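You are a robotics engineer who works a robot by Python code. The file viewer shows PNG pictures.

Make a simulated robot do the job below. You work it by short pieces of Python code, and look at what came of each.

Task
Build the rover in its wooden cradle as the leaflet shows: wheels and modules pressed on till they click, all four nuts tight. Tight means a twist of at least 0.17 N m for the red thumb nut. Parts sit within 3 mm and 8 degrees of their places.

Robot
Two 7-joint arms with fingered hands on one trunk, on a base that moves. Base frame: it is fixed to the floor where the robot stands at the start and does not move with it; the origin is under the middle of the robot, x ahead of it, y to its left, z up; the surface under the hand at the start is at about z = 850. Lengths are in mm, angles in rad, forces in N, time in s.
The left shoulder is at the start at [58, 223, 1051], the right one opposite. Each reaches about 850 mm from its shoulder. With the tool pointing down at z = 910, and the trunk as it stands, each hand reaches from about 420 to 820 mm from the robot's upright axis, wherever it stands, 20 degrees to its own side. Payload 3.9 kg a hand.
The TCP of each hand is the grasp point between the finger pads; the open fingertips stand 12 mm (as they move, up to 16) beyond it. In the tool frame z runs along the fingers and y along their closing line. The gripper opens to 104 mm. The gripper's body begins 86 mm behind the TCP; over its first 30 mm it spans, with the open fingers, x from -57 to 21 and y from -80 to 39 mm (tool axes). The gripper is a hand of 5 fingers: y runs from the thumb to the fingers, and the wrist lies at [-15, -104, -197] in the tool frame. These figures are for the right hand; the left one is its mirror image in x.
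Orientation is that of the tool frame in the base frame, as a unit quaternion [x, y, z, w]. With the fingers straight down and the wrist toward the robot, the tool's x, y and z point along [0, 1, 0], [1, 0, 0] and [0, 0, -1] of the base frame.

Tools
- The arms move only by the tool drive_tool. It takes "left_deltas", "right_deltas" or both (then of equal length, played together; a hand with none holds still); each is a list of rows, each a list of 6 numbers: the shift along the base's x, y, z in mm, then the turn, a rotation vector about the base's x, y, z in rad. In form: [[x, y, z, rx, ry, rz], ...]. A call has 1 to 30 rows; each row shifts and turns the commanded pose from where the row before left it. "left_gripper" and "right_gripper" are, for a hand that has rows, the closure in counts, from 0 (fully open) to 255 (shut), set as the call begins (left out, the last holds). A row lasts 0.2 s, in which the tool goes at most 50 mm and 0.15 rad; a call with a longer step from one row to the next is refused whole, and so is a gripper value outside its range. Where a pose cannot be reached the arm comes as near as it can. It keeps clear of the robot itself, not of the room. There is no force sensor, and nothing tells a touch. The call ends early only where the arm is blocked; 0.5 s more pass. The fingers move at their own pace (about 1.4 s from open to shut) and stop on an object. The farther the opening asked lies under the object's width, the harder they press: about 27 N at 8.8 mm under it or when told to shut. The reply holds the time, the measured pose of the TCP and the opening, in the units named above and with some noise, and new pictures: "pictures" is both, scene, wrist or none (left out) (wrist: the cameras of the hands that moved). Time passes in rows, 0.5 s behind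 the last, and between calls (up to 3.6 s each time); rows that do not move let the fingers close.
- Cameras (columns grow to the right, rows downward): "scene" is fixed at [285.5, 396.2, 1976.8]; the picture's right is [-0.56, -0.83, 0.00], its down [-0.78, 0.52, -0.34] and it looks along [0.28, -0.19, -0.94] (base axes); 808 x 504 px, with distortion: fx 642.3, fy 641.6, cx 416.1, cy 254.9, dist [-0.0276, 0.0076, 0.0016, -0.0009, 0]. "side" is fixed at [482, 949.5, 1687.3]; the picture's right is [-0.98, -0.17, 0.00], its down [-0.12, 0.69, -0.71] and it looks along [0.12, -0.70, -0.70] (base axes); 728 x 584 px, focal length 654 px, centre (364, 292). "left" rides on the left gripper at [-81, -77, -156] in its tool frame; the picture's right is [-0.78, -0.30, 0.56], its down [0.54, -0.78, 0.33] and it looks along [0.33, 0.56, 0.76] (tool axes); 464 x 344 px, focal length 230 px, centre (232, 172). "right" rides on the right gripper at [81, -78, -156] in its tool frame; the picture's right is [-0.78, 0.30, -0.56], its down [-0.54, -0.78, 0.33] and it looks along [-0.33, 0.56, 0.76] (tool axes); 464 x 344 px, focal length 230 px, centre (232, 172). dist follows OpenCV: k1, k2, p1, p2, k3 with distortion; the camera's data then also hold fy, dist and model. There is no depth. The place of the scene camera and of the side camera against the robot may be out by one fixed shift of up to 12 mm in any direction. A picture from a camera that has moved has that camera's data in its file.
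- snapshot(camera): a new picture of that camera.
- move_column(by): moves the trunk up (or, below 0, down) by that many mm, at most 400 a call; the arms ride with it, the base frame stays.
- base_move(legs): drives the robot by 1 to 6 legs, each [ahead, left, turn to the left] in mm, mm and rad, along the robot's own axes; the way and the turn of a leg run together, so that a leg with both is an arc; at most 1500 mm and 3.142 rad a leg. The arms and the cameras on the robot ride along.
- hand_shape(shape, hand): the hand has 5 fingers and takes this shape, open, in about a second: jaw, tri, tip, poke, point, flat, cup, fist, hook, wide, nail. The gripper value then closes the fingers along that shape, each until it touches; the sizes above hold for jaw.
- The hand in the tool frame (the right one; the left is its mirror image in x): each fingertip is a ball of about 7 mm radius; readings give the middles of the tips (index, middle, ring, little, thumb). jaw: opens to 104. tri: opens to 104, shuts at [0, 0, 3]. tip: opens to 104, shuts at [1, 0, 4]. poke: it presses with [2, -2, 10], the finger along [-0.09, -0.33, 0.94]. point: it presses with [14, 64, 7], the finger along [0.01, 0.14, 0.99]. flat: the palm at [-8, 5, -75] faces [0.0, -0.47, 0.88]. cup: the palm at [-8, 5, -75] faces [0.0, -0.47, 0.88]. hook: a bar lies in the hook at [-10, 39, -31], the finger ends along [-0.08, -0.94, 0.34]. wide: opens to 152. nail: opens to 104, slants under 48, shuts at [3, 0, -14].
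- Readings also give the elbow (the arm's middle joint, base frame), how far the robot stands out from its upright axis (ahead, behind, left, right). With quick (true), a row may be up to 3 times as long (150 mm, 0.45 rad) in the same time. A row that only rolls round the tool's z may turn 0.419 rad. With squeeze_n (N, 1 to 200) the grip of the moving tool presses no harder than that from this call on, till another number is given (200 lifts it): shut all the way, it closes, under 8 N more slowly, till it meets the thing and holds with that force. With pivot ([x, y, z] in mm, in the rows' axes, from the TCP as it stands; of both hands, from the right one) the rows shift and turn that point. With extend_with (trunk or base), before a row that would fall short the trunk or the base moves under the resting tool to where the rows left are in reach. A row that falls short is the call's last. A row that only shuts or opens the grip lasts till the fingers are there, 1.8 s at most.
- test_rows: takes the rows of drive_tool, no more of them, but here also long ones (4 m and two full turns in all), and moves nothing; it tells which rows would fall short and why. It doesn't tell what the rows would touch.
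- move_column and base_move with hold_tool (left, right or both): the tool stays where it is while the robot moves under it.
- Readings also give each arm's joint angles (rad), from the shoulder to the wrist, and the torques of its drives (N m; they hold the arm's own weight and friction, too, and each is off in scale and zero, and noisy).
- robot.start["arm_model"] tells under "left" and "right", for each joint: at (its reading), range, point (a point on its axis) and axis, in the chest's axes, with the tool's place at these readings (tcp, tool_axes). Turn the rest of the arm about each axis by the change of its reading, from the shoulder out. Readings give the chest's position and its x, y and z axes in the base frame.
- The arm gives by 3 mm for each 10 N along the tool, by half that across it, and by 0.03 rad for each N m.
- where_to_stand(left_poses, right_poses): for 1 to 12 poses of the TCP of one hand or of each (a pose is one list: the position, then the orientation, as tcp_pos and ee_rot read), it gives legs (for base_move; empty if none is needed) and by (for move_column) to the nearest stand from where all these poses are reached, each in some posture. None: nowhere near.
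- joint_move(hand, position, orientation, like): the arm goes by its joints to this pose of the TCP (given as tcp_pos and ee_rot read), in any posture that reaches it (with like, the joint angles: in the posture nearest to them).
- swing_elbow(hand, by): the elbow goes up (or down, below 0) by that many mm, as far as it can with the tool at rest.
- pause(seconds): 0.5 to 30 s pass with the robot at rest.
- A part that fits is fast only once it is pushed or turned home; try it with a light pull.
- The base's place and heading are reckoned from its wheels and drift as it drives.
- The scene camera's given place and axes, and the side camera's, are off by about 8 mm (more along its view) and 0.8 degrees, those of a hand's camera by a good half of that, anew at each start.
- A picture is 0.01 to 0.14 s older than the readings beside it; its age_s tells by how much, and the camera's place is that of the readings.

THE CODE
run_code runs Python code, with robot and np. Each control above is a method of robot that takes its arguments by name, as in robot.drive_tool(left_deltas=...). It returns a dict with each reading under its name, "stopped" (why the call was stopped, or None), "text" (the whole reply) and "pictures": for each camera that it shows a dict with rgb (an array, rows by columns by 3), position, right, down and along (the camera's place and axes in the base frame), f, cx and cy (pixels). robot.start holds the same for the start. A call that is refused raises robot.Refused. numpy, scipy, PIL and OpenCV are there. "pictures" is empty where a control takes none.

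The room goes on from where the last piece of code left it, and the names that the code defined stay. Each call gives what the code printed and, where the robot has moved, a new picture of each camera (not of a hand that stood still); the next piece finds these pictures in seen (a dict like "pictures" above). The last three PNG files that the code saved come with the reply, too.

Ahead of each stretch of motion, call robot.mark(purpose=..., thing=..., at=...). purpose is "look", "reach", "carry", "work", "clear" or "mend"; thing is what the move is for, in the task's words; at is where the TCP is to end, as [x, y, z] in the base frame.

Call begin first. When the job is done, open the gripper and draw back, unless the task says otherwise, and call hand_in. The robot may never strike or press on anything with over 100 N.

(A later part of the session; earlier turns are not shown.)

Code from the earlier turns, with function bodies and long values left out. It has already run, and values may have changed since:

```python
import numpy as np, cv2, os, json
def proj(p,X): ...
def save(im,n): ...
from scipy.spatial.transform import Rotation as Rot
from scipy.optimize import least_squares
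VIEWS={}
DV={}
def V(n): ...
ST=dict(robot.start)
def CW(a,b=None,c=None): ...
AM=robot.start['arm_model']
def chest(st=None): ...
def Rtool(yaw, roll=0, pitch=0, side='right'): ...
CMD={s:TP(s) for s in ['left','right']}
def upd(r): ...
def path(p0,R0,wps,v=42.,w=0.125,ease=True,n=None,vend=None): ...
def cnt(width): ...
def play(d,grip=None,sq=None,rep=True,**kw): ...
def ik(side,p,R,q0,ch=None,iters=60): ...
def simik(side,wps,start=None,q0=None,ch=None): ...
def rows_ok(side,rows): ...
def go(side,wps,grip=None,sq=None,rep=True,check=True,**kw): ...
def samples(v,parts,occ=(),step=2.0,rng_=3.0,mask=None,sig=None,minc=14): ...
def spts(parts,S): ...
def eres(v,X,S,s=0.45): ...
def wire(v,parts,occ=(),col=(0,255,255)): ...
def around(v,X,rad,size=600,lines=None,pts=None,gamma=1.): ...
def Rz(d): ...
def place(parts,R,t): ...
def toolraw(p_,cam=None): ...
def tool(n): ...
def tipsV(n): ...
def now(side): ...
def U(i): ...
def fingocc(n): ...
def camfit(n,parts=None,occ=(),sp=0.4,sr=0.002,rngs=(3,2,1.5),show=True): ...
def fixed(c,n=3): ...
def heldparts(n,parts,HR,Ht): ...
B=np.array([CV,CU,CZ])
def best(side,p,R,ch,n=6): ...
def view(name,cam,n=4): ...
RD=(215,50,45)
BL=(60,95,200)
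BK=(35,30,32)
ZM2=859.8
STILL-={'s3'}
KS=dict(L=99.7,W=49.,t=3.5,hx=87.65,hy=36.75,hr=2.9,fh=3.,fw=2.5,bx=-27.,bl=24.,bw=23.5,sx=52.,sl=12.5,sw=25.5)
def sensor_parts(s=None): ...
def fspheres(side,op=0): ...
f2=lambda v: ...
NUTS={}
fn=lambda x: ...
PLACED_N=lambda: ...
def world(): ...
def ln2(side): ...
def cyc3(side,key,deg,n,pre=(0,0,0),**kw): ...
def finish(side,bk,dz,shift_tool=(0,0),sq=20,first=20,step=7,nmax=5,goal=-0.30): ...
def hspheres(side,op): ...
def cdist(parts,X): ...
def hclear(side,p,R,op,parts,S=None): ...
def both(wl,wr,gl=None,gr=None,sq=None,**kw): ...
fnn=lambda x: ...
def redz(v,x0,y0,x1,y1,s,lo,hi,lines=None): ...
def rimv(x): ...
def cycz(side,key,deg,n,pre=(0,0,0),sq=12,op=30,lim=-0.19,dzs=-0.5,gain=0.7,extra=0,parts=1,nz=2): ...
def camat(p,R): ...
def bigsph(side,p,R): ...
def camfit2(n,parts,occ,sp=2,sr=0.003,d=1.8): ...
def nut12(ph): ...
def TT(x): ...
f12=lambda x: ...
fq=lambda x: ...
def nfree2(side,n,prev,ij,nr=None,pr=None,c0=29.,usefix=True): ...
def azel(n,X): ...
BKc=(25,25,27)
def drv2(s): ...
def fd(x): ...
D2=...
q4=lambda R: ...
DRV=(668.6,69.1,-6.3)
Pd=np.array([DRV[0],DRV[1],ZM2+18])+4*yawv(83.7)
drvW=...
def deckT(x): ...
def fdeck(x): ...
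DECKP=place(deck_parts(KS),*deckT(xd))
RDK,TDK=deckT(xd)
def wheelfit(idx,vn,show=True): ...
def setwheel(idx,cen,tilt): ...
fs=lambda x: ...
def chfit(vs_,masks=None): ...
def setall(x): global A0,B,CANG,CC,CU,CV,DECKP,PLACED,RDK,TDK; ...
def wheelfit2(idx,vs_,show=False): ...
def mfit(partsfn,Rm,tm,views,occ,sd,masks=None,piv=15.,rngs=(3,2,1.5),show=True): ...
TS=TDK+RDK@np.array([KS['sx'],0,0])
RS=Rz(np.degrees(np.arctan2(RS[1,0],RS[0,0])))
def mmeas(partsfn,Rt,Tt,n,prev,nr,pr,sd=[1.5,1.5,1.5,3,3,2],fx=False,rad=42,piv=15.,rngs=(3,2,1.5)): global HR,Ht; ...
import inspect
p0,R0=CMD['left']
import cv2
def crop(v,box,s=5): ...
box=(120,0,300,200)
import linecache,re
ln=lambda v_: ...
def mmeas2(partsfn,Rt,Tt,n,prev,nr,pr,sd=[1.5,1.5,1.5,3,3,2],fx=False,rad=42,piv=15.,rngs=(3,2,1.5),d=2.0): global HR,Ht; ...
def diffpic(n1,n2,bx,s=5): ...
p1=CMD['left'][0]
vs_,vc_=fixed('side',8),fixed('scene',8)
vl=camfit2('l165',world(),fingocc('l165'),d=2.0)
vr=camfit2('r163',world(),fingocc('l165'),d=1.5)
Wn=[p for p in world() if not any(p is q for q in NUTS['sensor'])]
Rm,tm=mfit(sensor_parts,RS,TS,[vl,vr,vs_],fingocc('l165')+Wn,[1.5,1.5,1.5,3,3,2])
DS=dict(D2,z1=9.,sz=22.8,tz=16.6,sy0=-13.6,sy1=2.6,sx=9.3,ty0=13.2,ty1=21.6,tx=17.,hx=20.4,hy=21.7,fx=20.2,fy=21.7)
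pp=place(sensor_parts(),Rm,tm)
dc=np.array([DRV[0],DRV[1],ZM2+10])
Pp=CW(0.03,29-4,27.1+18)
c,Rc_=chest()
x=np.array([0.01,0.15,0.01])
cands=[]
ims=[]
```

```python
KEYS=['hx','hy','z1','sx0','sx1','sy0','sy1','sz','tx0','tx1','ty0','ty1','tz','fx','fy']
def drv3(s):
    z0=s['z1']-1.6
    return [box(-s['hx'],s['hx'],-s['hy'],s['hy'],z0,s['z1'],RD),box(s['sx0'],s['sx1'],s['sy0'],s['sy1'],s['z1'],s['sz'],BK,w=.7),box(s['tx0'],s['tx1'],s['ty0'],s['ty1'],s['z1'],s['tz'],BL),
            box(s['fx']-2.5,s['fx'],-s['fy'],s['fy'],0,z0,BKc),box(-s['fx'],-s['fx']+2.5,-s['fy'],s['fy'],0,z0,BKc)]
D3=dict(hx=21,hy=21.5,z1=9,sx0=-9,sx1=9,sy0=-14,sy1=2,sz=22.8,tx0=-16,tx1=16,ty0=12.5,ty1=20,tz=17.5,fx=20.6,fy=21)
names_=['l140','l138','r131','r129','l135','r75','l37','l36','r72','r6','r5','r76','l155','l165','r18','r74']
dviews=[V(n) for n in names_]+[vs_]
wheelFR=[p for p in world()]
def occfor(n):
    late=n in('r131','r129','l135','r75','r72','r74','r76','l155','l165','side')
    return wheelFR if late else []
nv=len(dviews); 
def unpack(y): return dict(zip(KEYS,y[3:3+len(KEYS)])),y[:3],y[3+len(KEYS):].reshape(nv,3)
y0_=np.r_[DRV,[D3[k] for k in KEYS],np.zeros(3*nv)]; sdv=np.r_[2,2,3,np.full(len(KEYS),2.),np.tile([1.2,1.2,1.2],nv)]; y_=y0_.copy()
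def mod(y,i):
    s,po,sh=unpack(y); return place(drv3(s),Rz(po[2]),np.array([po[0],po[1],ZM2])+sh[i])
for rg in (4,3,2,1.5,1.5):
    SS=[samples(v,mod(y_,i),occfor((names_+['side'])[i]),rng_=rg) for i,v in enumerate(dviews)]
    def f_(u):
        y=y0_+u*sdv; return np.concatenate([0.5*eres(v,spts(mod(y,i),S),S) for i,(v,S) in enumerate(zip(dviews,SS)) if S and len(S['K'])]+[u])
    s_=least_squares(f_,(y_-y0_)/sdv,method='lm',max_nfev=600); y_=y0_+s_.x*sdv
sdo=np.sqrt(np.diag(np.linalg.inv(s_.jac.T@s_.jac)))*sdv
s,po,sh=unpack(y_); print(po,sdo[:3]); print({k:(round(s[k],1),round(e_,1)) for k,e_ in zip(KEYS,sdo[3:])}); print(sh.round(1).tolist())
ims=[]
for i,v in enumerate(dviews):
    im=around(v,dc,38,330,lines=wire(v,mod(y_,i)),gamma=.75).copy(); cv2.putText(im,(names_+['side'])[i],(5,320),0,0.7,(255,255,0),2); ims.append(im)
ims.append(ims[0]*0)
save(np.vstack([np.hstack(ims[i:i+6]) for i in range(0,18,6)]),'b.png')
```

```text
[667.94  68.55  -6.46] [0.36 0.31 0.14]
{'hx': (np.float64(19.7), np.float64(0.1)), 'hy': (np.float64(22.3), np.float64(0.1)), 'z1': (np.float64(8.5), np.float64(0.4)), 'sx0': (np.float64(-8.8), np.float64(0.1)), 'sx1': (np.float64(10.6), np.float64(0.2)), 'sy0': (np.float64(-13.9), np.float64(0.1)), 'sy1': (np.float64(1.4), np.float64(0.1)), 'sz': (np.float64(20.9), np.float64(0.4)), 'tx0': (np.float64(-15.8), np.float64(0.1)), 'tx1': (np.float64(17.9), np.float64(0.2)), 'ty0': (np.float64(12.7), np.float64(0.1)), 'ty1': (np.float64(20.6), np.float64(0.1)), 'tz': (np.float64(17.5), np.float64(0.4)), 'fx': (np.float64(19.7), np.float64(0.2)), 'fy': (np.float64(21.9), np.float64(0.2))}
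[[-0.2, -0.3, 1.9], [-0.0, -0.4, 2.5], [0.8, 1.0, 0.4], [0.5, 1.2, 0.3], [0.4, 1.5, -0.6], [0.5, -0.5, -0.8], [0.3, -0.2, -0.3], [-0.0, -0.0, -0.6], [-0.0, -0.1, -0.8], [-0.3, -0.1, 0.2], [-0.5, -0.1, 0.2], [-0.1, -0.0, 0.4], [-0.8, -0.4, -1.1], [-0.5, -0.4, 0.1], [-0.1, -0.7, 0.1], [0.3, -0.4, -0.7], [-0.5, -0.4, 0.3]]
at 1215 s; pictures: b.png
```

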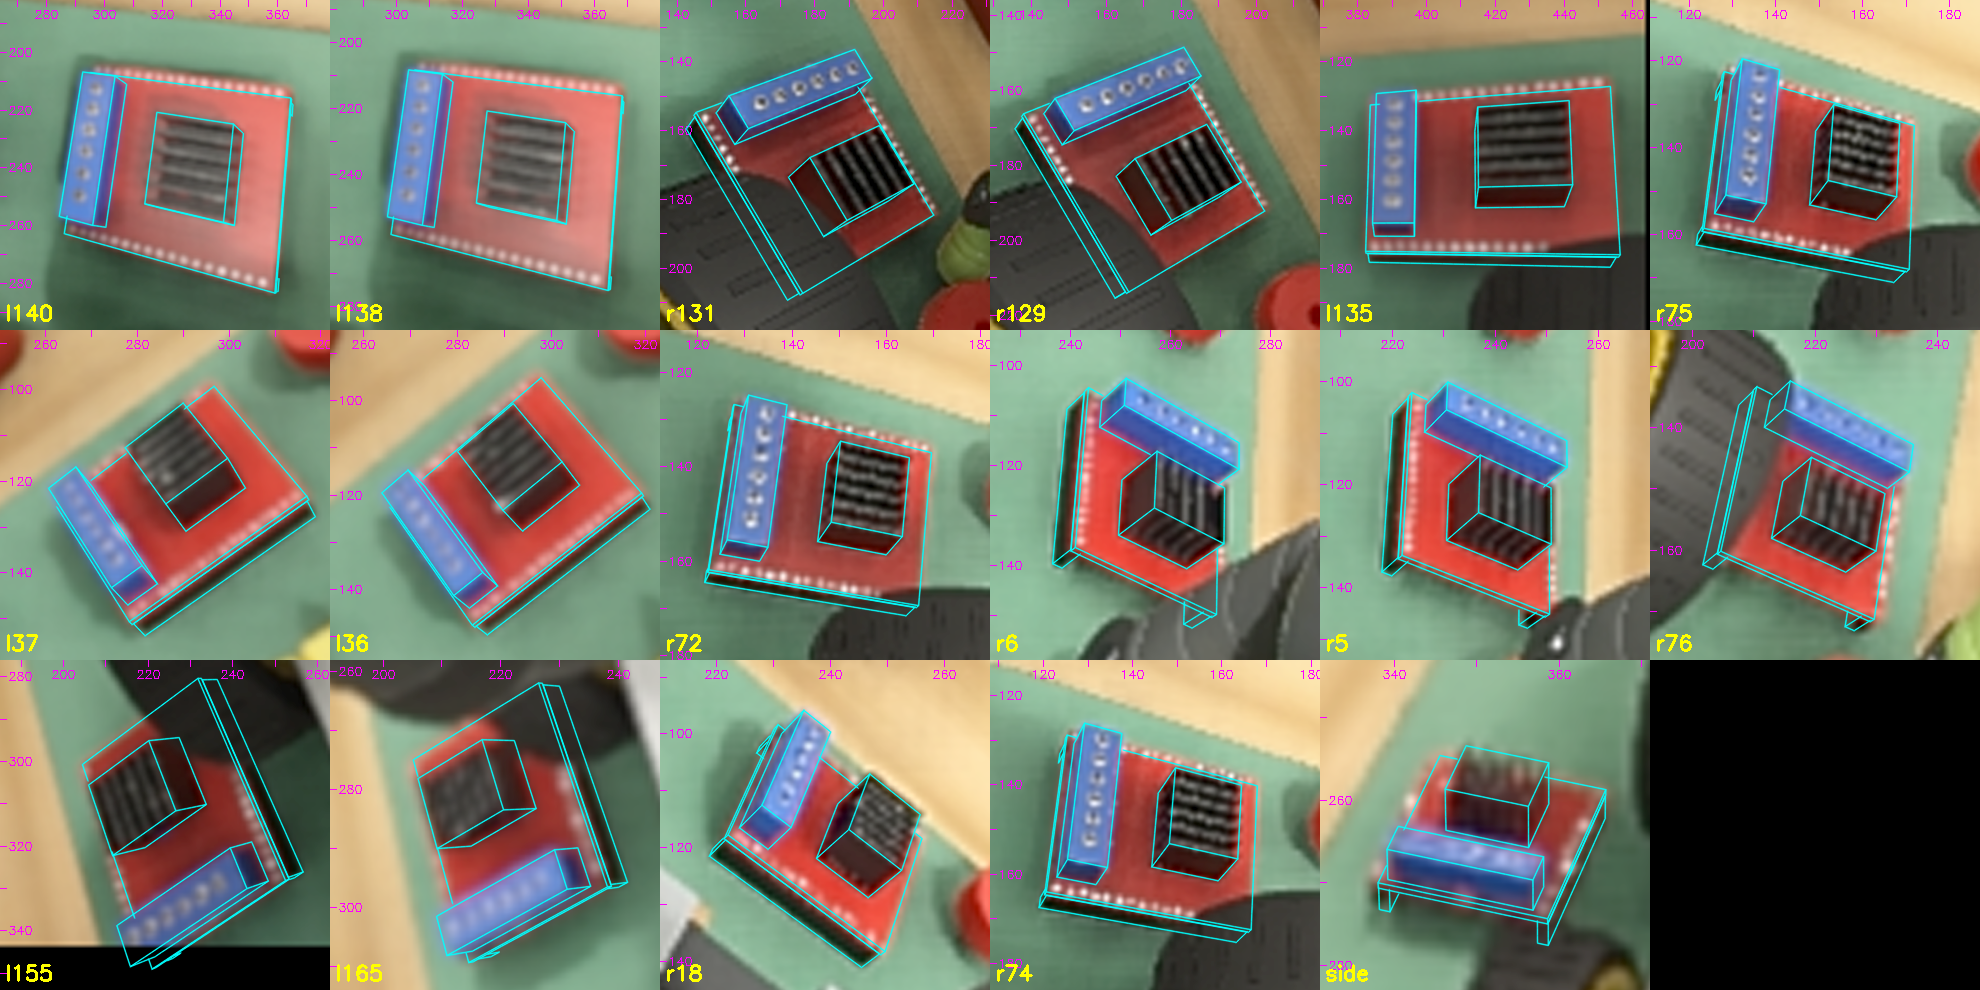

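```python
D3=dict(hx=20.7,hy=22.0,z1=8.8,sx0=-9.6,sx1=9.6,sy0=-13.9,sy1=1.4,sz=21.5,tx0=-16.8,tx1=16.8,ty0=12.7,ty1=20.6,tz=17.5,fx=20.5,fy=21.8)
def driver_parts():
    P_=drv3(D3); return P_
DRV=(668.9,68.45,-6.45); RD0=Rz(DRV[2]); TD0=np.array([DRV[0],DRV[1],ZM2]); drvW=place(driver_parts(),RD0,TD0)
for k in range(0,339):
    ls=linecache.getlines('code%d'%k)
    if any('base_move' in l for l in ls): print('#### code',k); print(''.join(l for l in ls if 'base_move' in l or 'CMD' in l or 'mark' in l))
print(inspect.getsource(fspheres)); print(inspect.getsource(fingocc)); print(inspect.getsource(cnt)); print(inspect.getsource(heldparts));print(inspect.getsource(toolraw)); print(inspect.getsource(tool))
TQ=CW(0.03,29.0,27.1); print(TQ,TDK+RDK@[KS['bx'],0,0])
for sh_ in ([0,0,0],[50,-60,0],[45,-40,0]):
    print(sh_,proj(vr,np.array([TQ,TQ+[0,0,22],TQ+30*CU])-sh_).round())
print(ST['right_joint angles'],ST['right_elbow'])
print(ik('right',*CMD['right'],ST['right_joint angles'],(c+[50,-60,0],Rc_))[:3])
```

```text
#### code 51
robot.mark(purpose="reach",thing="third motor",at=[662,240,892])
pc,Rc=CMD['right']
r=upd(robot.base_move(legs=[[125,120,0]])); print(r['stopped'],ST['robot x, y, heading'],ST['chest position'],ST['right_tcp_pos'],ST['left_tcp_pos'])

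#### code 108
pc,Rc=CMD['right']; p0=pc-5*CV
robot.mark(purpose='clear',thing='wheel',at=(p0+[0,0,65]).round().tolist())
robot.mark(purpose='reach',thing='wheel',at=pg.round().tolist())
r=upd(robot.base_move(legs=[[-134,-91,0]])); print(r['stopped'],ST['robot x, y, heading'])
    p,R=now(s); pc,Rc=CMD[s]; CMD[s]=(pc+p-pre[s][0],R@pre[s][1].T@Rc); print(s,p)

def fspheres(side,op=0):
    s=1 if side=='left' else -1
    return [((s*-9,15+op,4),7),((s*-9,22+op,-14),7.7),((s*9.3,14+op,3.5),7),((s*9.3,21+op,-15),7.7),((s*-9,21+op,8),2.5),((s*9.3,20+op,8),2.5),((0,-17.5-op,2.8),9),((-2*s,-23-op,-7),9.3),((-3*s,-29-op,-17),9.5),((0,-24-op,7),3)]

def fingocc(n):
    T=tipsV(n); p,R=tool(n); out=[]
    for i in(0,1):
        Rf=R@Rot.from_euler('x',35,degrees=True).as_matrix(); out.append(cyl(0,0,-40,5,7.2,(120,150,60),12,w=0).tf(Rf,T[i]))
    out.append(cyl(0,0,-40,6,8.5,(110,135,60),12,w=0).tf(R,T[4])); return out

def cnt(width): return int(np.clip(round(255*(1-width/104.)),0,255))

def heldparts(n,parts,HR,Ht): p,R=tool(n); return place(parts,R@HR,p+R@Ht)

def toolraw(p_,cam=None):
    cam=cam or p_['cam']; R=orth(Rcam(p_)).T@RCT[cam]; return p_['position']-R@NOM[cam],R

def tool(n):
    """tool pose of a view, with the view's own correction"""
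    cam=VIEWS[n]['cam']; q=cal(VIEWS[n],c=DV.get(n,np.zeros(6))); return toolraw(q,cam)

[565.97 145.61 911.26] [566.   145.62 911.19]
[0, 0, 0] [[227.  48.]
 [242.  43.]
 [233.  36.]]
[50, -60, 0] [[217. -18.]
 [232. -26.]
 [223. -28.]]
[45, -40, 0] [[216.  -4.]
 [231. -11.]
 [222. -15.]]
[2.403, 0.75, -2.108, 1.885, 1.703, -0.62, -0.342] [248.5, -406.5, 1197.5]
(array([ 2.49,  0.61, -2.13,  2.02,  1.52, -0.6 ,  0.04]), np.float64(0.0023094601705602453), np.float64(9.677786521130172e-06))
at 1215 s; pictures: none, as the robot has not moved
```

```python
PIT=3.5
Rg=Rtool(DRV[2]+90,0,PIT,'left')
# tips at width ~32: fingers y=+22.5,z=3.9 ; thumb y=-24,z=3.0
def gpose(Rm,tm,zf=14.0):
    R=Rm@Rtool(90,0,PIT,'left'); f=np.array([0.,22.5,3.9]); t=np.array([-0.5,-24.,3.0])
    pf=tm+Rm@np.array([0,D3['ty1']+7,zf]); p=pf-R@f; mid=(p+R@f+p+R@t)/2; want=tm+Rm@np.array([0,(D3['ty1']+7+D3['sy0']-8)/2,0])
    p=p+Rm[:,1]*((want-mid)@Rm[:,1]); return p,R
Pg,Rg=gpose(RD0,TD0); print(Pg,RD0.T@(Pg-TD0),'thumb',RD0.T@(Pg+Rg@[-.5,-24,3]-TD0),'finger',RD0.T@(Pg+Rg@[0,22.5,3.9]-TD0))
for op in (8,14,18): print(op,hclear('left',Pg,Rg,op,world()),hclear('left',Pg,Rg,op,drvW))
ch=(c+[50,-60,0],Rc_)
Ph=Pg+[0,0,34]-np.array([-2,3,2.])
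wps=[(np.array([600,70,992.]),Rtool(-25,0,1,'left')),(np.array([655,72,965.]),Rtool(55,0,3,'left')),(Ph+[0,0,20],Rtool(81,0,PIT,'left')),(Ph,Rg,2)]
q0=ik('left',*CMD['left'],ST['left_joint angles'],ch)[0]; print(q0)
simik('left',wps,q0=q0,ch=ch)
rows,Ps,Rs=path(*CMD['left'],wps); print(len(rows)); print([hclear('left',p_+[-2,3,2],R_,18,world()+drvW)[0] for p_,R_ in zip(Ps,Rs)])
print(ST['left_fingertips'],ST['left_width'])
```

```text
[669.33  72.24 879.07] [ 0.    3.81 19.27] thumb [  0.5  -20.33  17.74] finger [ 0.   26.03 14.  ]
8 (np.float64(12.4), array([ 44.,   9., -56.])) (np.float64(-2.0), array([ 9., 22.,  4.]))
14 (np.float64(12.4), array([ 44.,   9., -56.])) (np.float64(2.2), array([  0., -32.,   3.]))
18 (np.float64(12.4), array([ 44.,   9., -56.])) (np.float64(4.9), array([  0., -36.,   3.]))
[ 1.99  0.6  -1.57  1.39  2.28 -1.36 -0.95]
[600.  70. 992.] q [ 2.35  0.62 -1.97  1.7   1.69 -0.97  0.66] err 0.0 0.000 elbow [ 328.  364. 1205.] wrist [ 515.  126. 1191.]
[655.  72. 965.] q [ 2.32  0.12 -2.19  1.22  1.74 -1.51  1.87] err 0.0 0.000 elbow [ 376.  213. 1221.] wrist [ 589.    4. 1167.]
[671.  69. 931.] q [ 2.16 -0.05 -2.24  0.85  1.84 -1.7   2.1 ] err 0.0 0.000 elbow [ 399.  158. 1172.] wrist [ 642.  -19. 1134.]
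[671.  69. 911.] q [ 2.12 -0.06 -2.25  0.83  1.85 -1.7   2.15] err 0.0 0.000 elbow [ 403.  155. 1160.] wrist [ 646.  -21. 1114.]
29
[np.float64(34.5), np.float64(35.9), np.float64(38.4), np.float64(39.6), np.float64(38.0), np.float64(33.6), np.float64(36.8), np.float64(35.0), np.float64(38.3), np.float64(41.4), np.float64(44.2), np.float64(44.5), np.float64(43.4), np.float64(41.7), np.float64(39.6), np.float64(37.4), np.float64(35.9), np.float64(33.2), np.float64(28.2), np.float64(28.2), np.float64(28.1), np.float64(28.1), np.float64(23.8), np.float64(16.9), np.float64(21.9), np.float64(16.4), np.float64(21.1), np.float64(23.7), np.float64(21.7), np.float64(19.7)]
[[-9.3, 24.0, 4.3], [8.8, 24.1, 3.5], [25.2, -7.0, -56.4], [36.7, -7.6, -62.2], [-0.5, -24.9, 3.0]] 33.0
at 1215 s; pictures: none, as the robot has not moved
```

```python
robot.mark(purpose='reach',thing='driver module',at=[float(v) for v in Pg])
pre={s:now(s) for s in('left','right')}
r=upd(robot.base_move(legs=[[50,-60,0]],hold_tool='both')); print(r['stopped'],ST['robot x, y, heading'],ST['chest position'],ST['time_s']); print(r['text'][:400])
for s in('left','right'):
    p,R=now(s); pc,Rc=CMD[s]; print(s,p-pre[s][0],np.degrees(Rot.from_matrix(R@pre[s][1].T).as_rotvec()),p-pc)
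rows=path(*CMD['left'],wps)[0]; t=rows_ok('left',rows); print(t)
```

```text
None [37.7, -29.2, -0.005] [56.2, -31.6, 1056.6] 1217.1
time_s: 1217.1
left_tcp_pos: [549.6, 62.3, 985.2]
left_ee_rot: [0.996, -0.086, -0.004, 0.004]
left_width: 33.0
left_shape: tri
left_fingertips: [[-9.3, 24.0, 4.3], [8.8, 24.1, 3.5], [25.2, -7.0, -56.4], [36.7, -7.6, -62.2], [-0.5, -24.9, 3.0]]
left_joint angles: [2.0, 0.613, -1.569, 1.405, 2.288, -1.365, -0.939]
left_joint torques: [15.96, -1.61, 6.84, -1.16, 0.67, 0.33, -0.1]
left_elbow: [365.7, 
left [-2.48  0.43  0.15] [0.03 0.09 0.05] [-3.31  1.67  4.18]
right [-2.54  0.66 -0.14] [ 0.01 -0.05  0.19] [-4.05  0.99 -2.45]
every row is in reach
at 1217 s; pictures: scene, side
```

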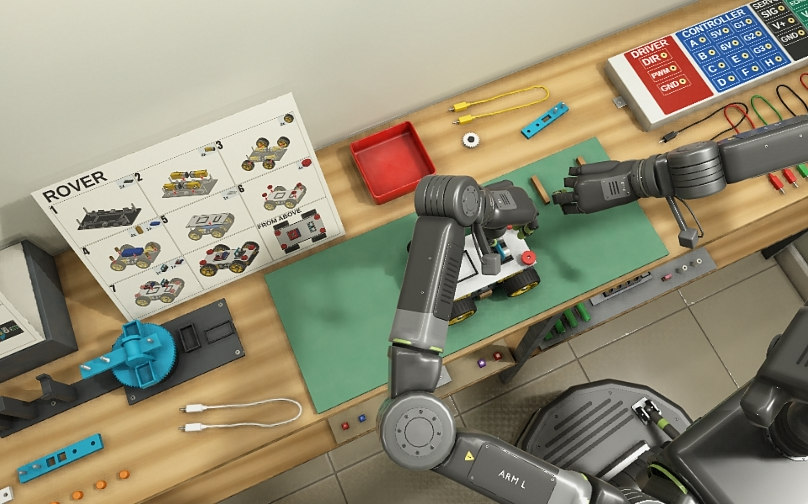

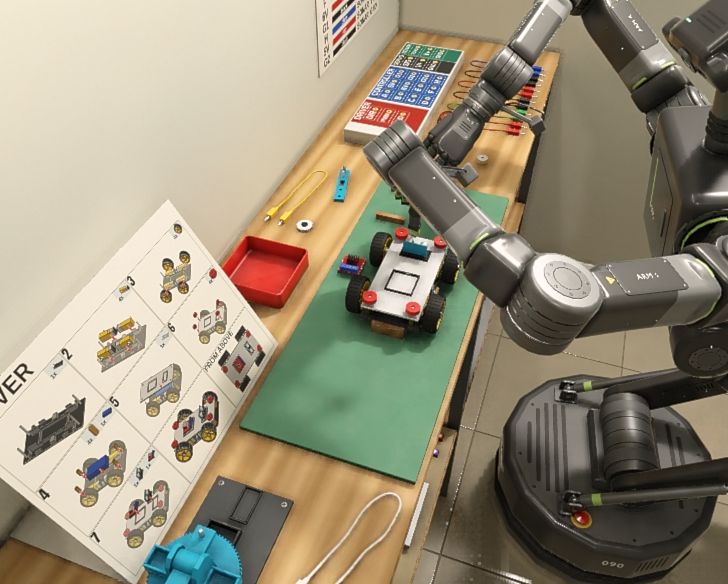

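```python
for s in('left','right'):
    p,R=now(s); pc,Rc=CMD[s]; CMD[s]=(pc+p-pre[s][0],R@pre[s][1].T@Rc)
view('l166','left',6); DV['l166']=DV['l165'].copy(); camfit('l166',parts=world()+drvW,occ=fingocc('l166'),sp=5,sr=0.01,rngs=(6,4,3,2,1.5)); vl=camfit2('l166',world()+drvW,fingocc('l166'),d=2.0)
view('r164','right',6); DV['r164']=DV['r163'].copy(); camfit('r164',parts=world(),occ=fingocc('l166'),sp=5,sr=0.01,rngs=(6,4,3,2,1.5)); vr=camfit2('r164',world(),fingocc('l166'),d=2.0)
print(DV['l165'],DV['l166'],DV['r163'],DV['r164'])
print('tool-cmd',tool('l166')[0]-CMD['left'][0],tool('r164')[0]-CMD['right'][0])
save(np.hstack([around(v_,CW(0,-10,27),130,900,lines=wire(v_,world()+drvW),gamma=.75) for v_ in (vl,vr)]),'b.png')
```

```text
camfit l166 1326 med 0.26 tool shift [-1.18  3.81  0.76]
camfit2 l166 971 1333 0.25 tool shift [-1.19  3.56  0.71]
camfit r164 1199 med 0.26 tool shift [1.39 1.65 0.1 ]
camfit2 r164 874 1194 0.25 tool shift [1.38 1.62 0.14]
[ 0.83  0.94 -1.74  0.    0.   -0.  ] [ 2.01  1.64 -3.03  0.   -0.    0.  ] [-0.23  0.2   0.37  0.    0.    0.  ] [ 1.06 -0.98  1.62 -0.    0.    0.  ]
tool-cmd [-1.91  7.2   4.74] [ 0.36  4.34 -2.16]
at 1217 s; pictures: b.png
```

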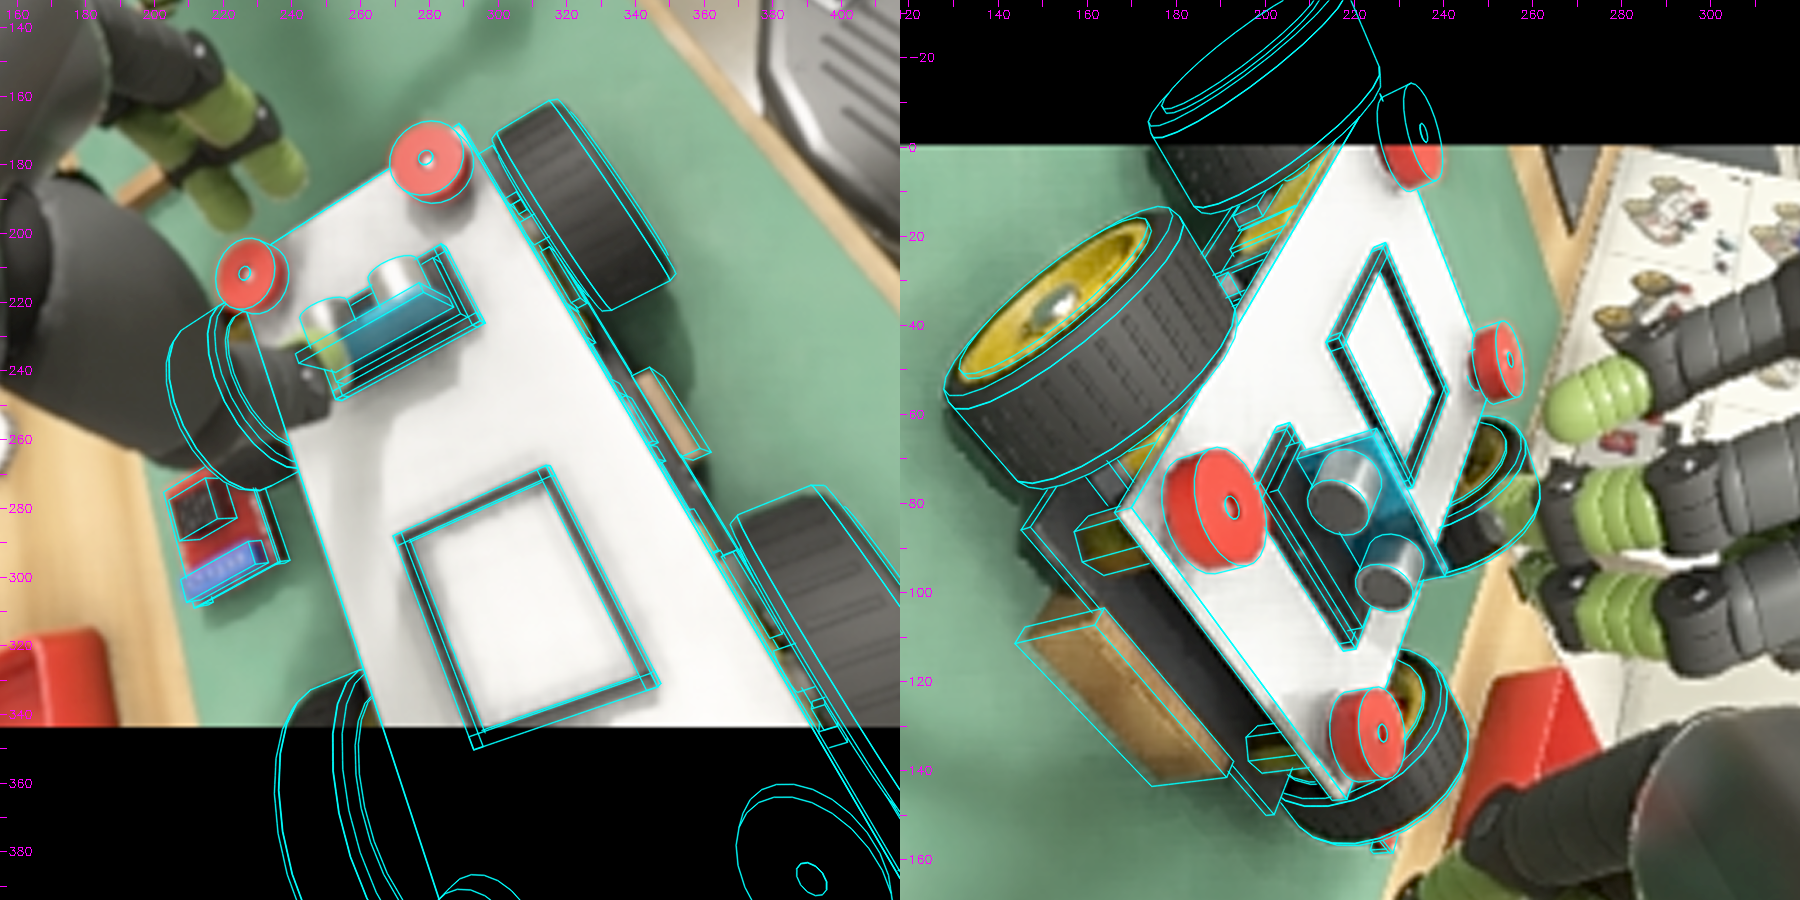

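```python
Ph=Pg+[0,0,32]-np.array([-1.5,5,2.])
wps=[(np.array([600,68,992.]),Rtool(-25,0,1,'left')),(np.array([655,69,968.]),Rtool(55,0,3,'left')),(Ph+[0,0,22],Rtool(81,0,PIT,'left')),(Ph,Rg,2)]
go('left',wps,grip=cnt(52)); ln2('left')
view('l167','left',6); DV['l167']=DV['l166'].copy()*0.5
camfit('l167',parts=world()+drvW,occ=fingocc('l167'),sp=5,sr=0.01,rngs=(7,5,3,2,1.5)); vl=camfit2('l167',world()+drvW,fingocc('l167'),d=2.0)
p,R=tool('l167'); print('tool-cmd',p-CMD['left'][0],'to go',Pg-p,np.degrees(Rot.from_matrix(Rg@R.T).as_rotvec()),ST['left_joint angles'])
save(np.hstack([around(vl,TD0+[0,0,15],130,900,lines=wire(vl,world()+drvW),gamma=.75),around(vl,TD0+[0,0,15],50,900,lines=wire(vl,drvW),gamma=.75)]),'b.png')
```

```text
left t=1223.2 at [670.02  69.92 911.27] err [-0.81  2.69  2.21] rot err [ 0.16 -0.1   0.19] read-cam [-1.12 -0.32  2.33] w 50.2 stop None
1223.2 84 F [ 0.1 -0.3  0.7] tz -0.05 w 50.2 tips [ -8.6  32.8   9.   33.4   1.  -34.5] err [-1.2  2.5  2.2] 
camfit l167 394 med 0.32 tool shift [-1.68 -0.14  4.41]
camfit2 l167 276 398 0.25 tool shift [-1.68 -0.13  4.22]
tool-cmd [-2.41  5.27  6.43] to go [  0.91  -0.27 -36.43] [-0.14  0.03 -0.29] [2.082, -0.014, -2.094, 0.86, 1.7, -1.772, 2.182]
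at 1223 s; pictures: scene, left, side, b.png
```

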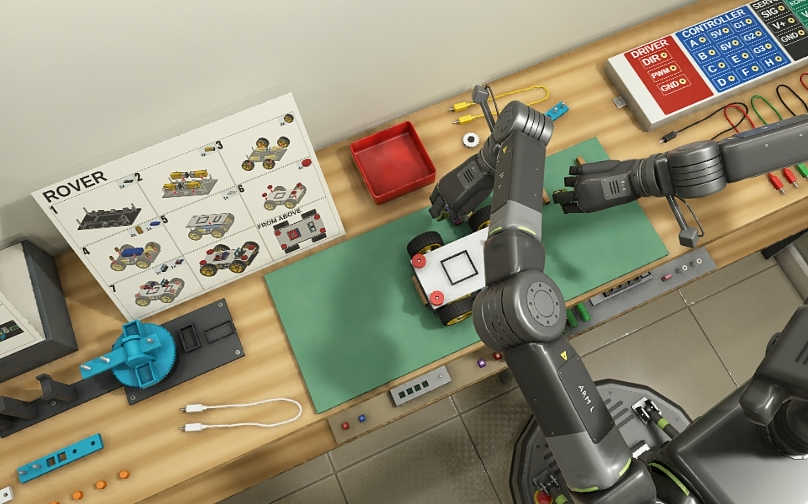

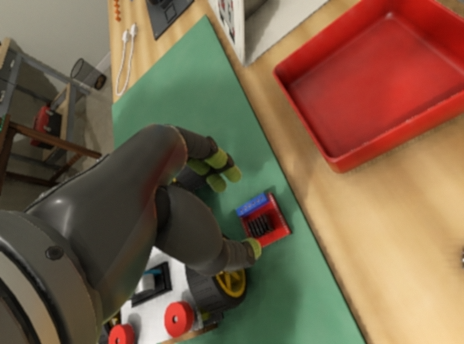

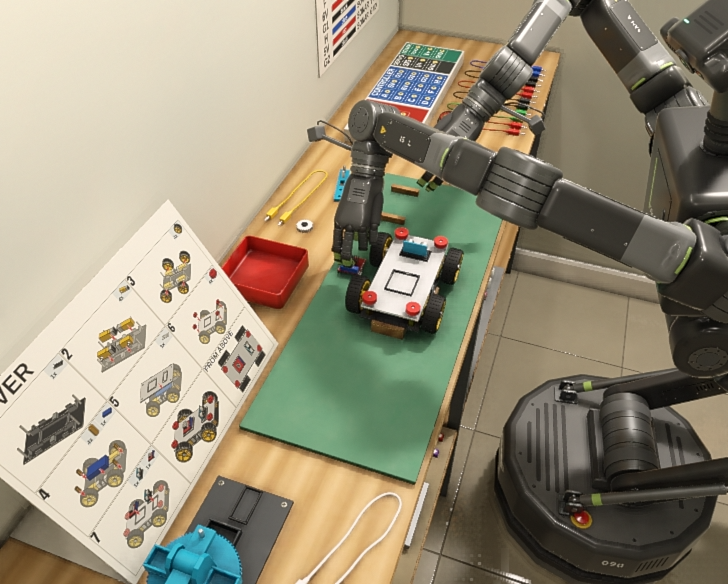

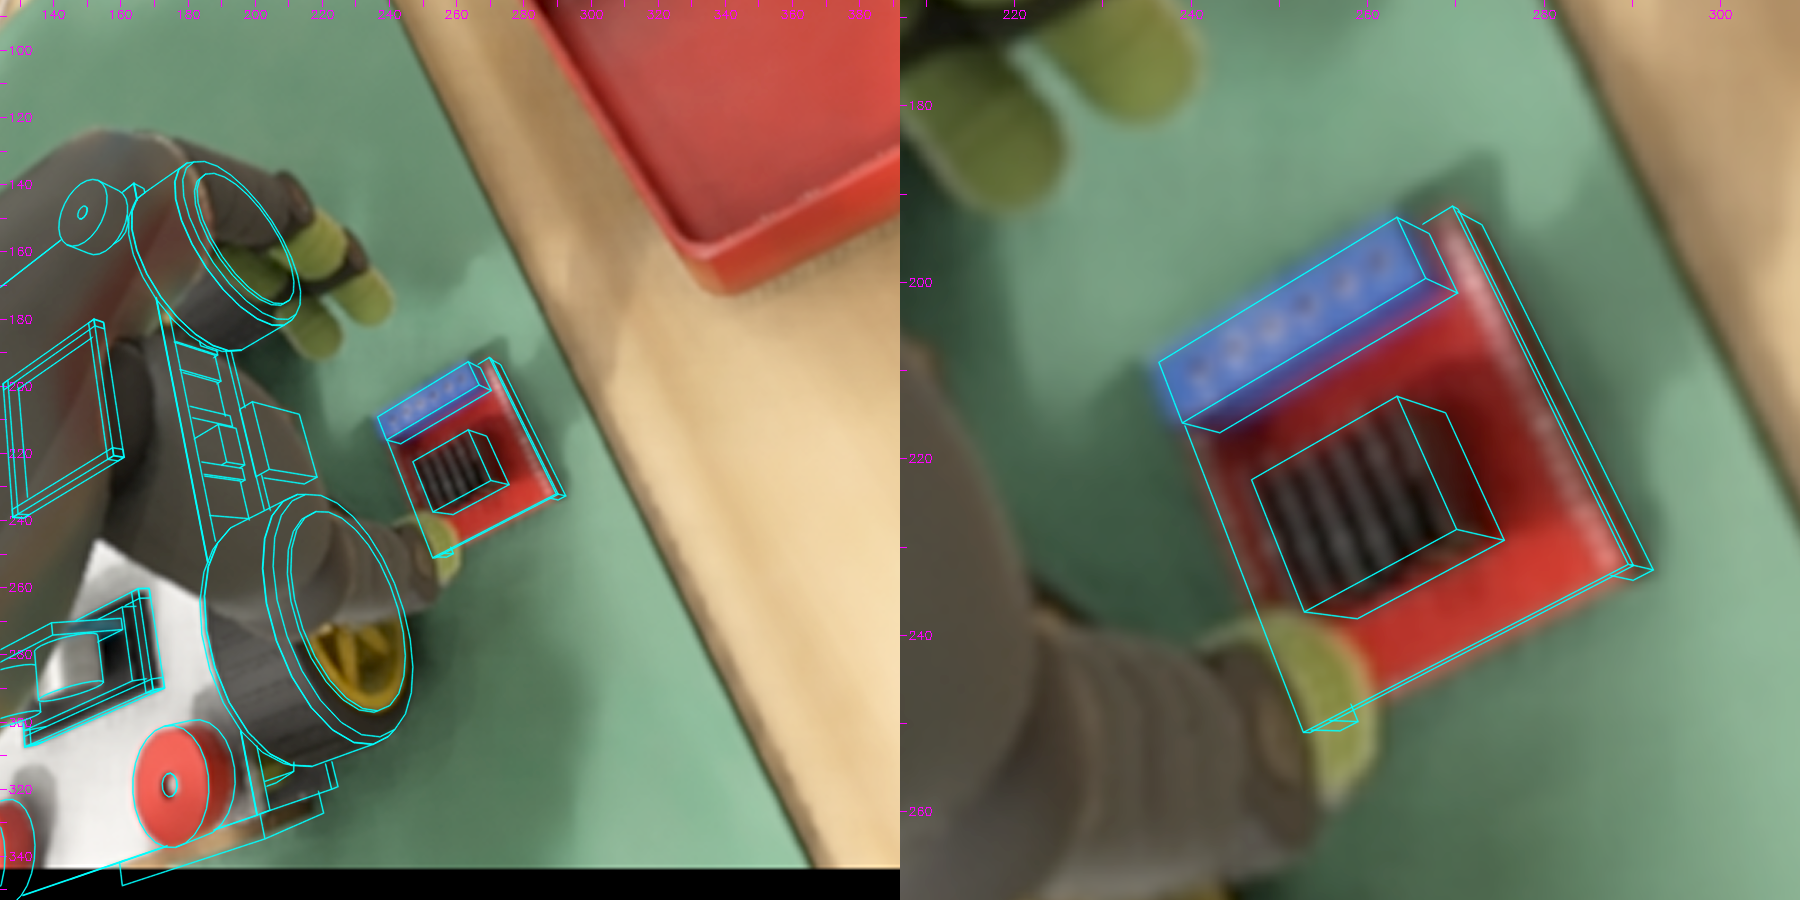

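```python
p0,R0=CMD['left']
go('left',[(p0+[0.3,-0.2,-29],R0,3)],rep=False); ln2('left')
view('l168','left',6); DV['l168']=DV['l167'].copy()*0.7
vl=camfit2('l168',world()+drvW,fingocc('l168'),d=2.0)
p,R=tool('l168'); print('tool-cmd',p-CMD['left'][0],'to go',Pg-p,'raw',now('left')[0],ST['left_tcp_pos'])
vs_=fixed('side',8); vc_=fixed('scene',8); T=tipsV('l168'); print((T-TD0)@RD0)
def circ(v,c_,r_):
    a_=np.linspace(0,2*np.pi,25); d_=c_-np.array(v['position']); d_/=np.linalg.norm(d_); u_=np.cross(d_,[0,0,1.]); u_/=np.linalg.norm(u_); w_=np.cross(d_,u_)
    return proj(v,c_+r_*(np.outer(np.cos(a_),u_)+np.outer(np.sin(a_),w_)))
```

```text
1224.3 84 F [ 0.2  0.3 -0.5] tz 0.02 w 50.2 tips [ -8.6  32.8   9.   33.4   1.  -34.5] err [0.4 1.4 4.2] 
camfit2 l168 212 328 0.37 tool shift [-2.86  0.3   1.79]
tool-cmd [-2.13  4.32  5.97] to go [ 0.33  0.88 -6.97] raw [671.78  68.33 884.24] [668.9, 69.7, 883.5]
[[  8.29  35.42  20.28]
 [ -9.31  35.98  20.19]
 [-25.29  -0.81  83.  ]
 [-36.78  -1.09  88.85]
 [ -1.15 -31.74  24.98]]
at 1224 s; pictures: scene, left, side
```

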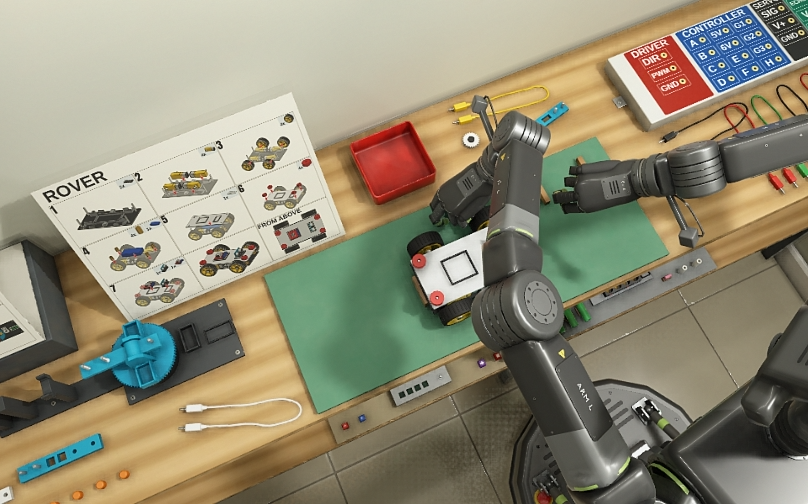

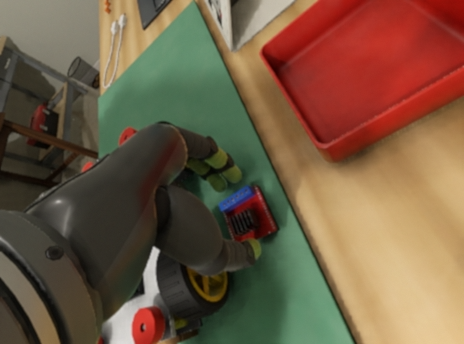

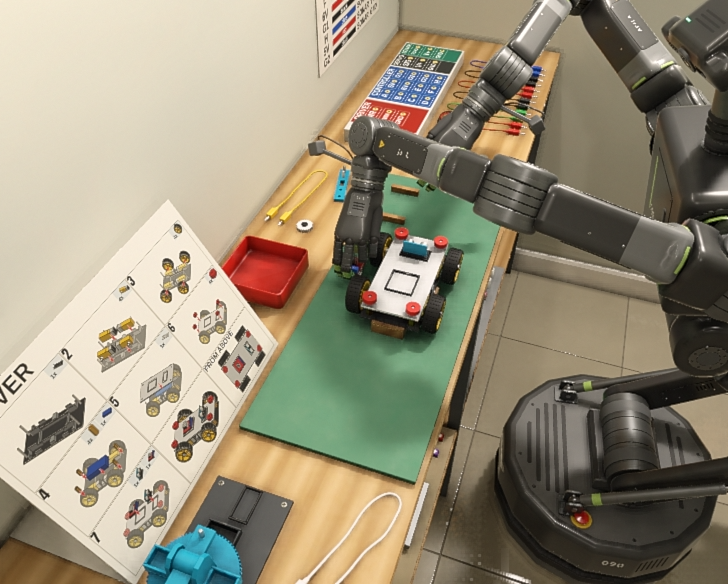

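```python
def tiplines(v,T,idx=(0,1,4)):
    out=[]
    for i in idx:
        u_=circ(v,T[i],7 if i<4 else 8.5); out+=[(u_[k:k+2],(255,255,0)) for k in range(24)]
    return out
save(np.hstack([around(v_,TD0+[0,5,15],50,640,lines=wire(v_,drvW)+tiplines(v_,T),gamma=.6) for v_ in (vl,vs_,vc_)]),'b.png')
save(np.hstack([around(v_,TD0+[0,5,15],50,640,gamma=.6) for v_ in (vl,vs_,vc_)]),'c.png')
```

```text
at 1224 s; pictures: b.png, c.png
```

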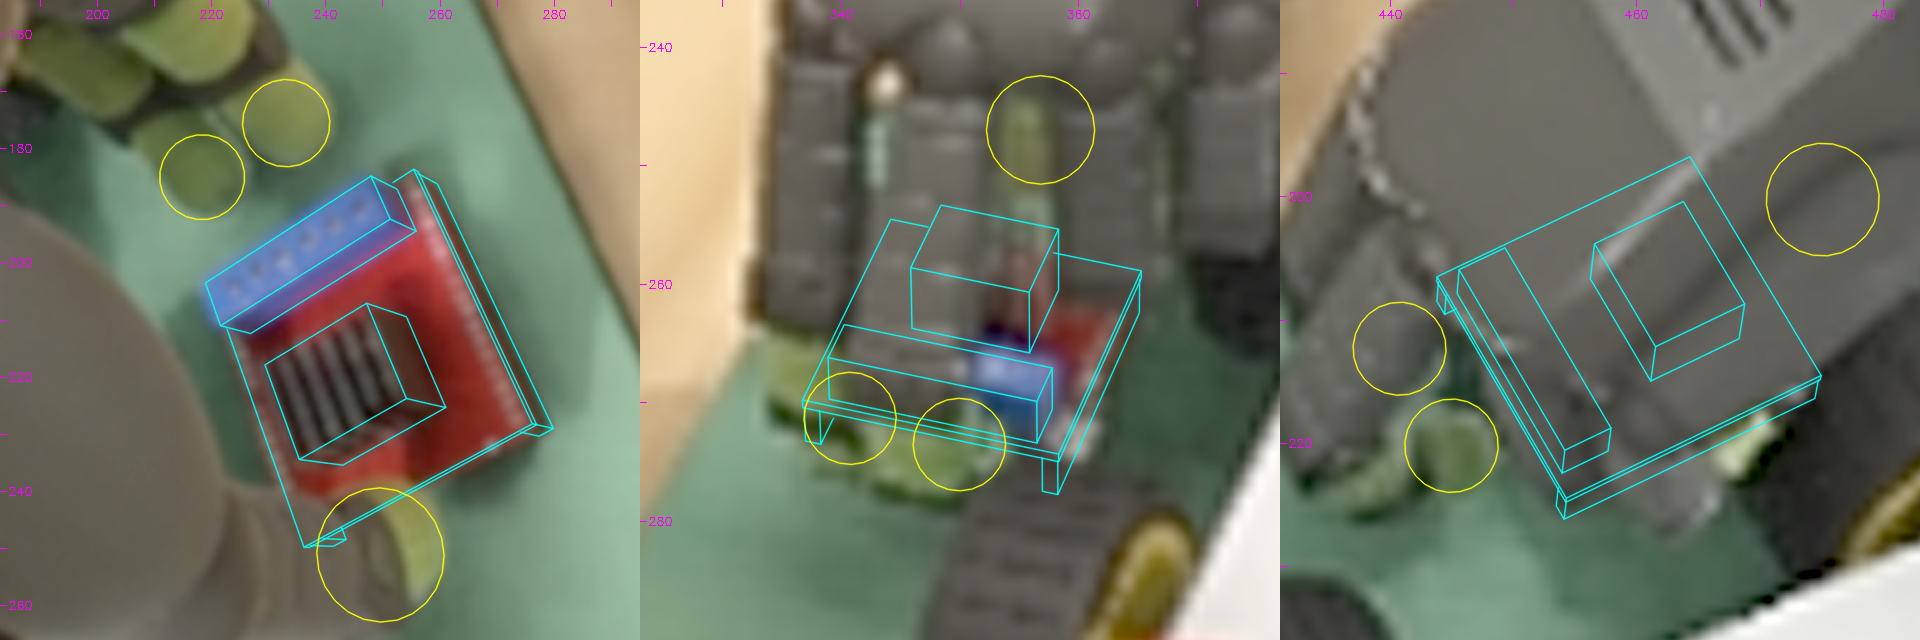

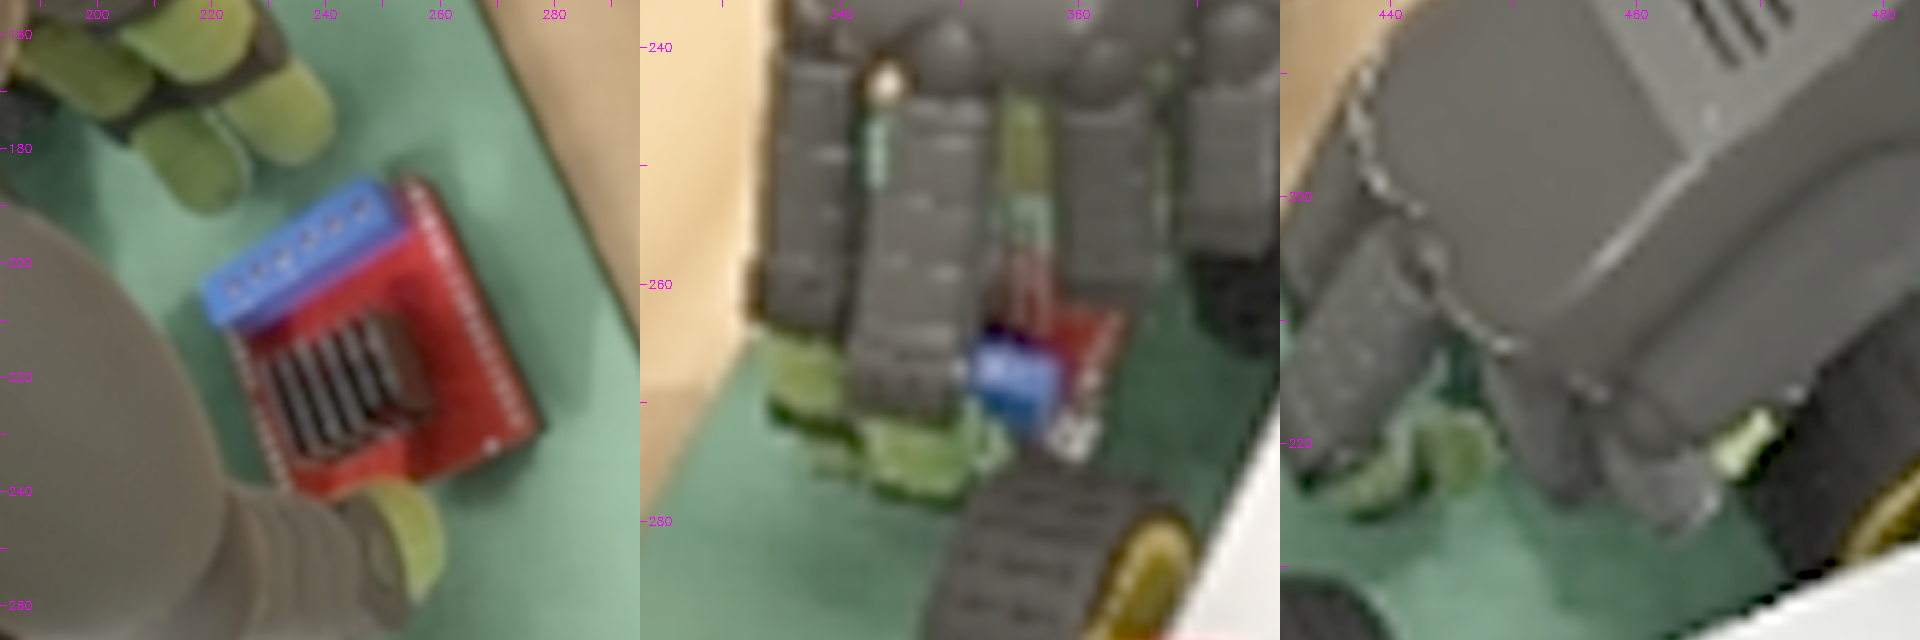

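```python
p0,R0=CMD['left']
go('left',[(p0+[0.3,0.7,-4.8],R0,2)],rep=False); ln2('left')
play({'left':np.zeros((6,6))},{'left':255},10,rep=False); ln2('left'); print(ST['left_fingertips'])
STILL.discard('drv') if 'STILL' in globals() else None
view('l169','left',6); DV['l169']=DV['l168'].copy()
vl=camfit2('l169',world()+drvW,fingocc('l169'),d=1.5)
vs_=fixed('side',8)
Rm,tm=mfit(driver_parts,RD0,TD0,[vl],fingocc('l169')+world(),[1.5,1.5,0.5,1,1,2],piv=10.)
p,R=tool('l169'); HR=R.T@Rm; Ht=R.T@(tm-p); T=tipsV('l169'); print('moved',tm-TD0,'tips in driver',((T-tm)@Rm)[[0,1,4]].round(1),'Ht',Ht,'tool-cmd',p-CMD['left'][0])
pp=place(driver_parts(),Rm,tm)
save(np.vstack([np.hstack([around(v_,TD0+[0,5,15],50,640,lines=wire(v_,pp)+tiplines(v_,T),gamma=.6) for v_ in (vl,vs_)]),np.hstack([around(v_,TD0+[0,5,15],50,640,gamma=.6) for v_ in (vl,vs_)])]),'b.png')
```

```text
1225.3 84 F [ 0.2  0.7 -1. ] tz -0.03 w 50.2 tips [ -8.6  32.8   9.   33.4   1.  -34.5] err [-0.5 -0.4  1.7] 
1227.3 84 F [ 0.5 -0.3 -0.2] tz 0.07 w 29.1 tips [ -7.9  21.2   9.4  20.9  -0.2 -23.4] err [-0.6 -0.2  1.8] 
[[-7.9, 21.2, 4.0], [9.4, 20.9, 3.8], [25.2, -7.8, -62.9], [37.6, -5.9, -68.6], [-0.2, -23.4, 2.2]]
camfit2 l169 224 321 0.37 tool shift [-1.96  1.3   4.47]
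fit [-0.08 -0.2   0.09  0.62  0.07  0.08] sd [0.22 0.26 0.48 0.9  0.85 0.61] [(146, 0.25)]
moved [-0.11 -0.08  0.09] tips in driver [[  7.5  24.4  16.2]
 [ -9.8  24.1  16.4]
 [ -0.  -20.   21.1]] Ht [-0.28 -2.03 21.83] tool-cmd [-2.53  3.95  6.3 ]
at 1227 s; pictures: scene, left, side, b.png
```

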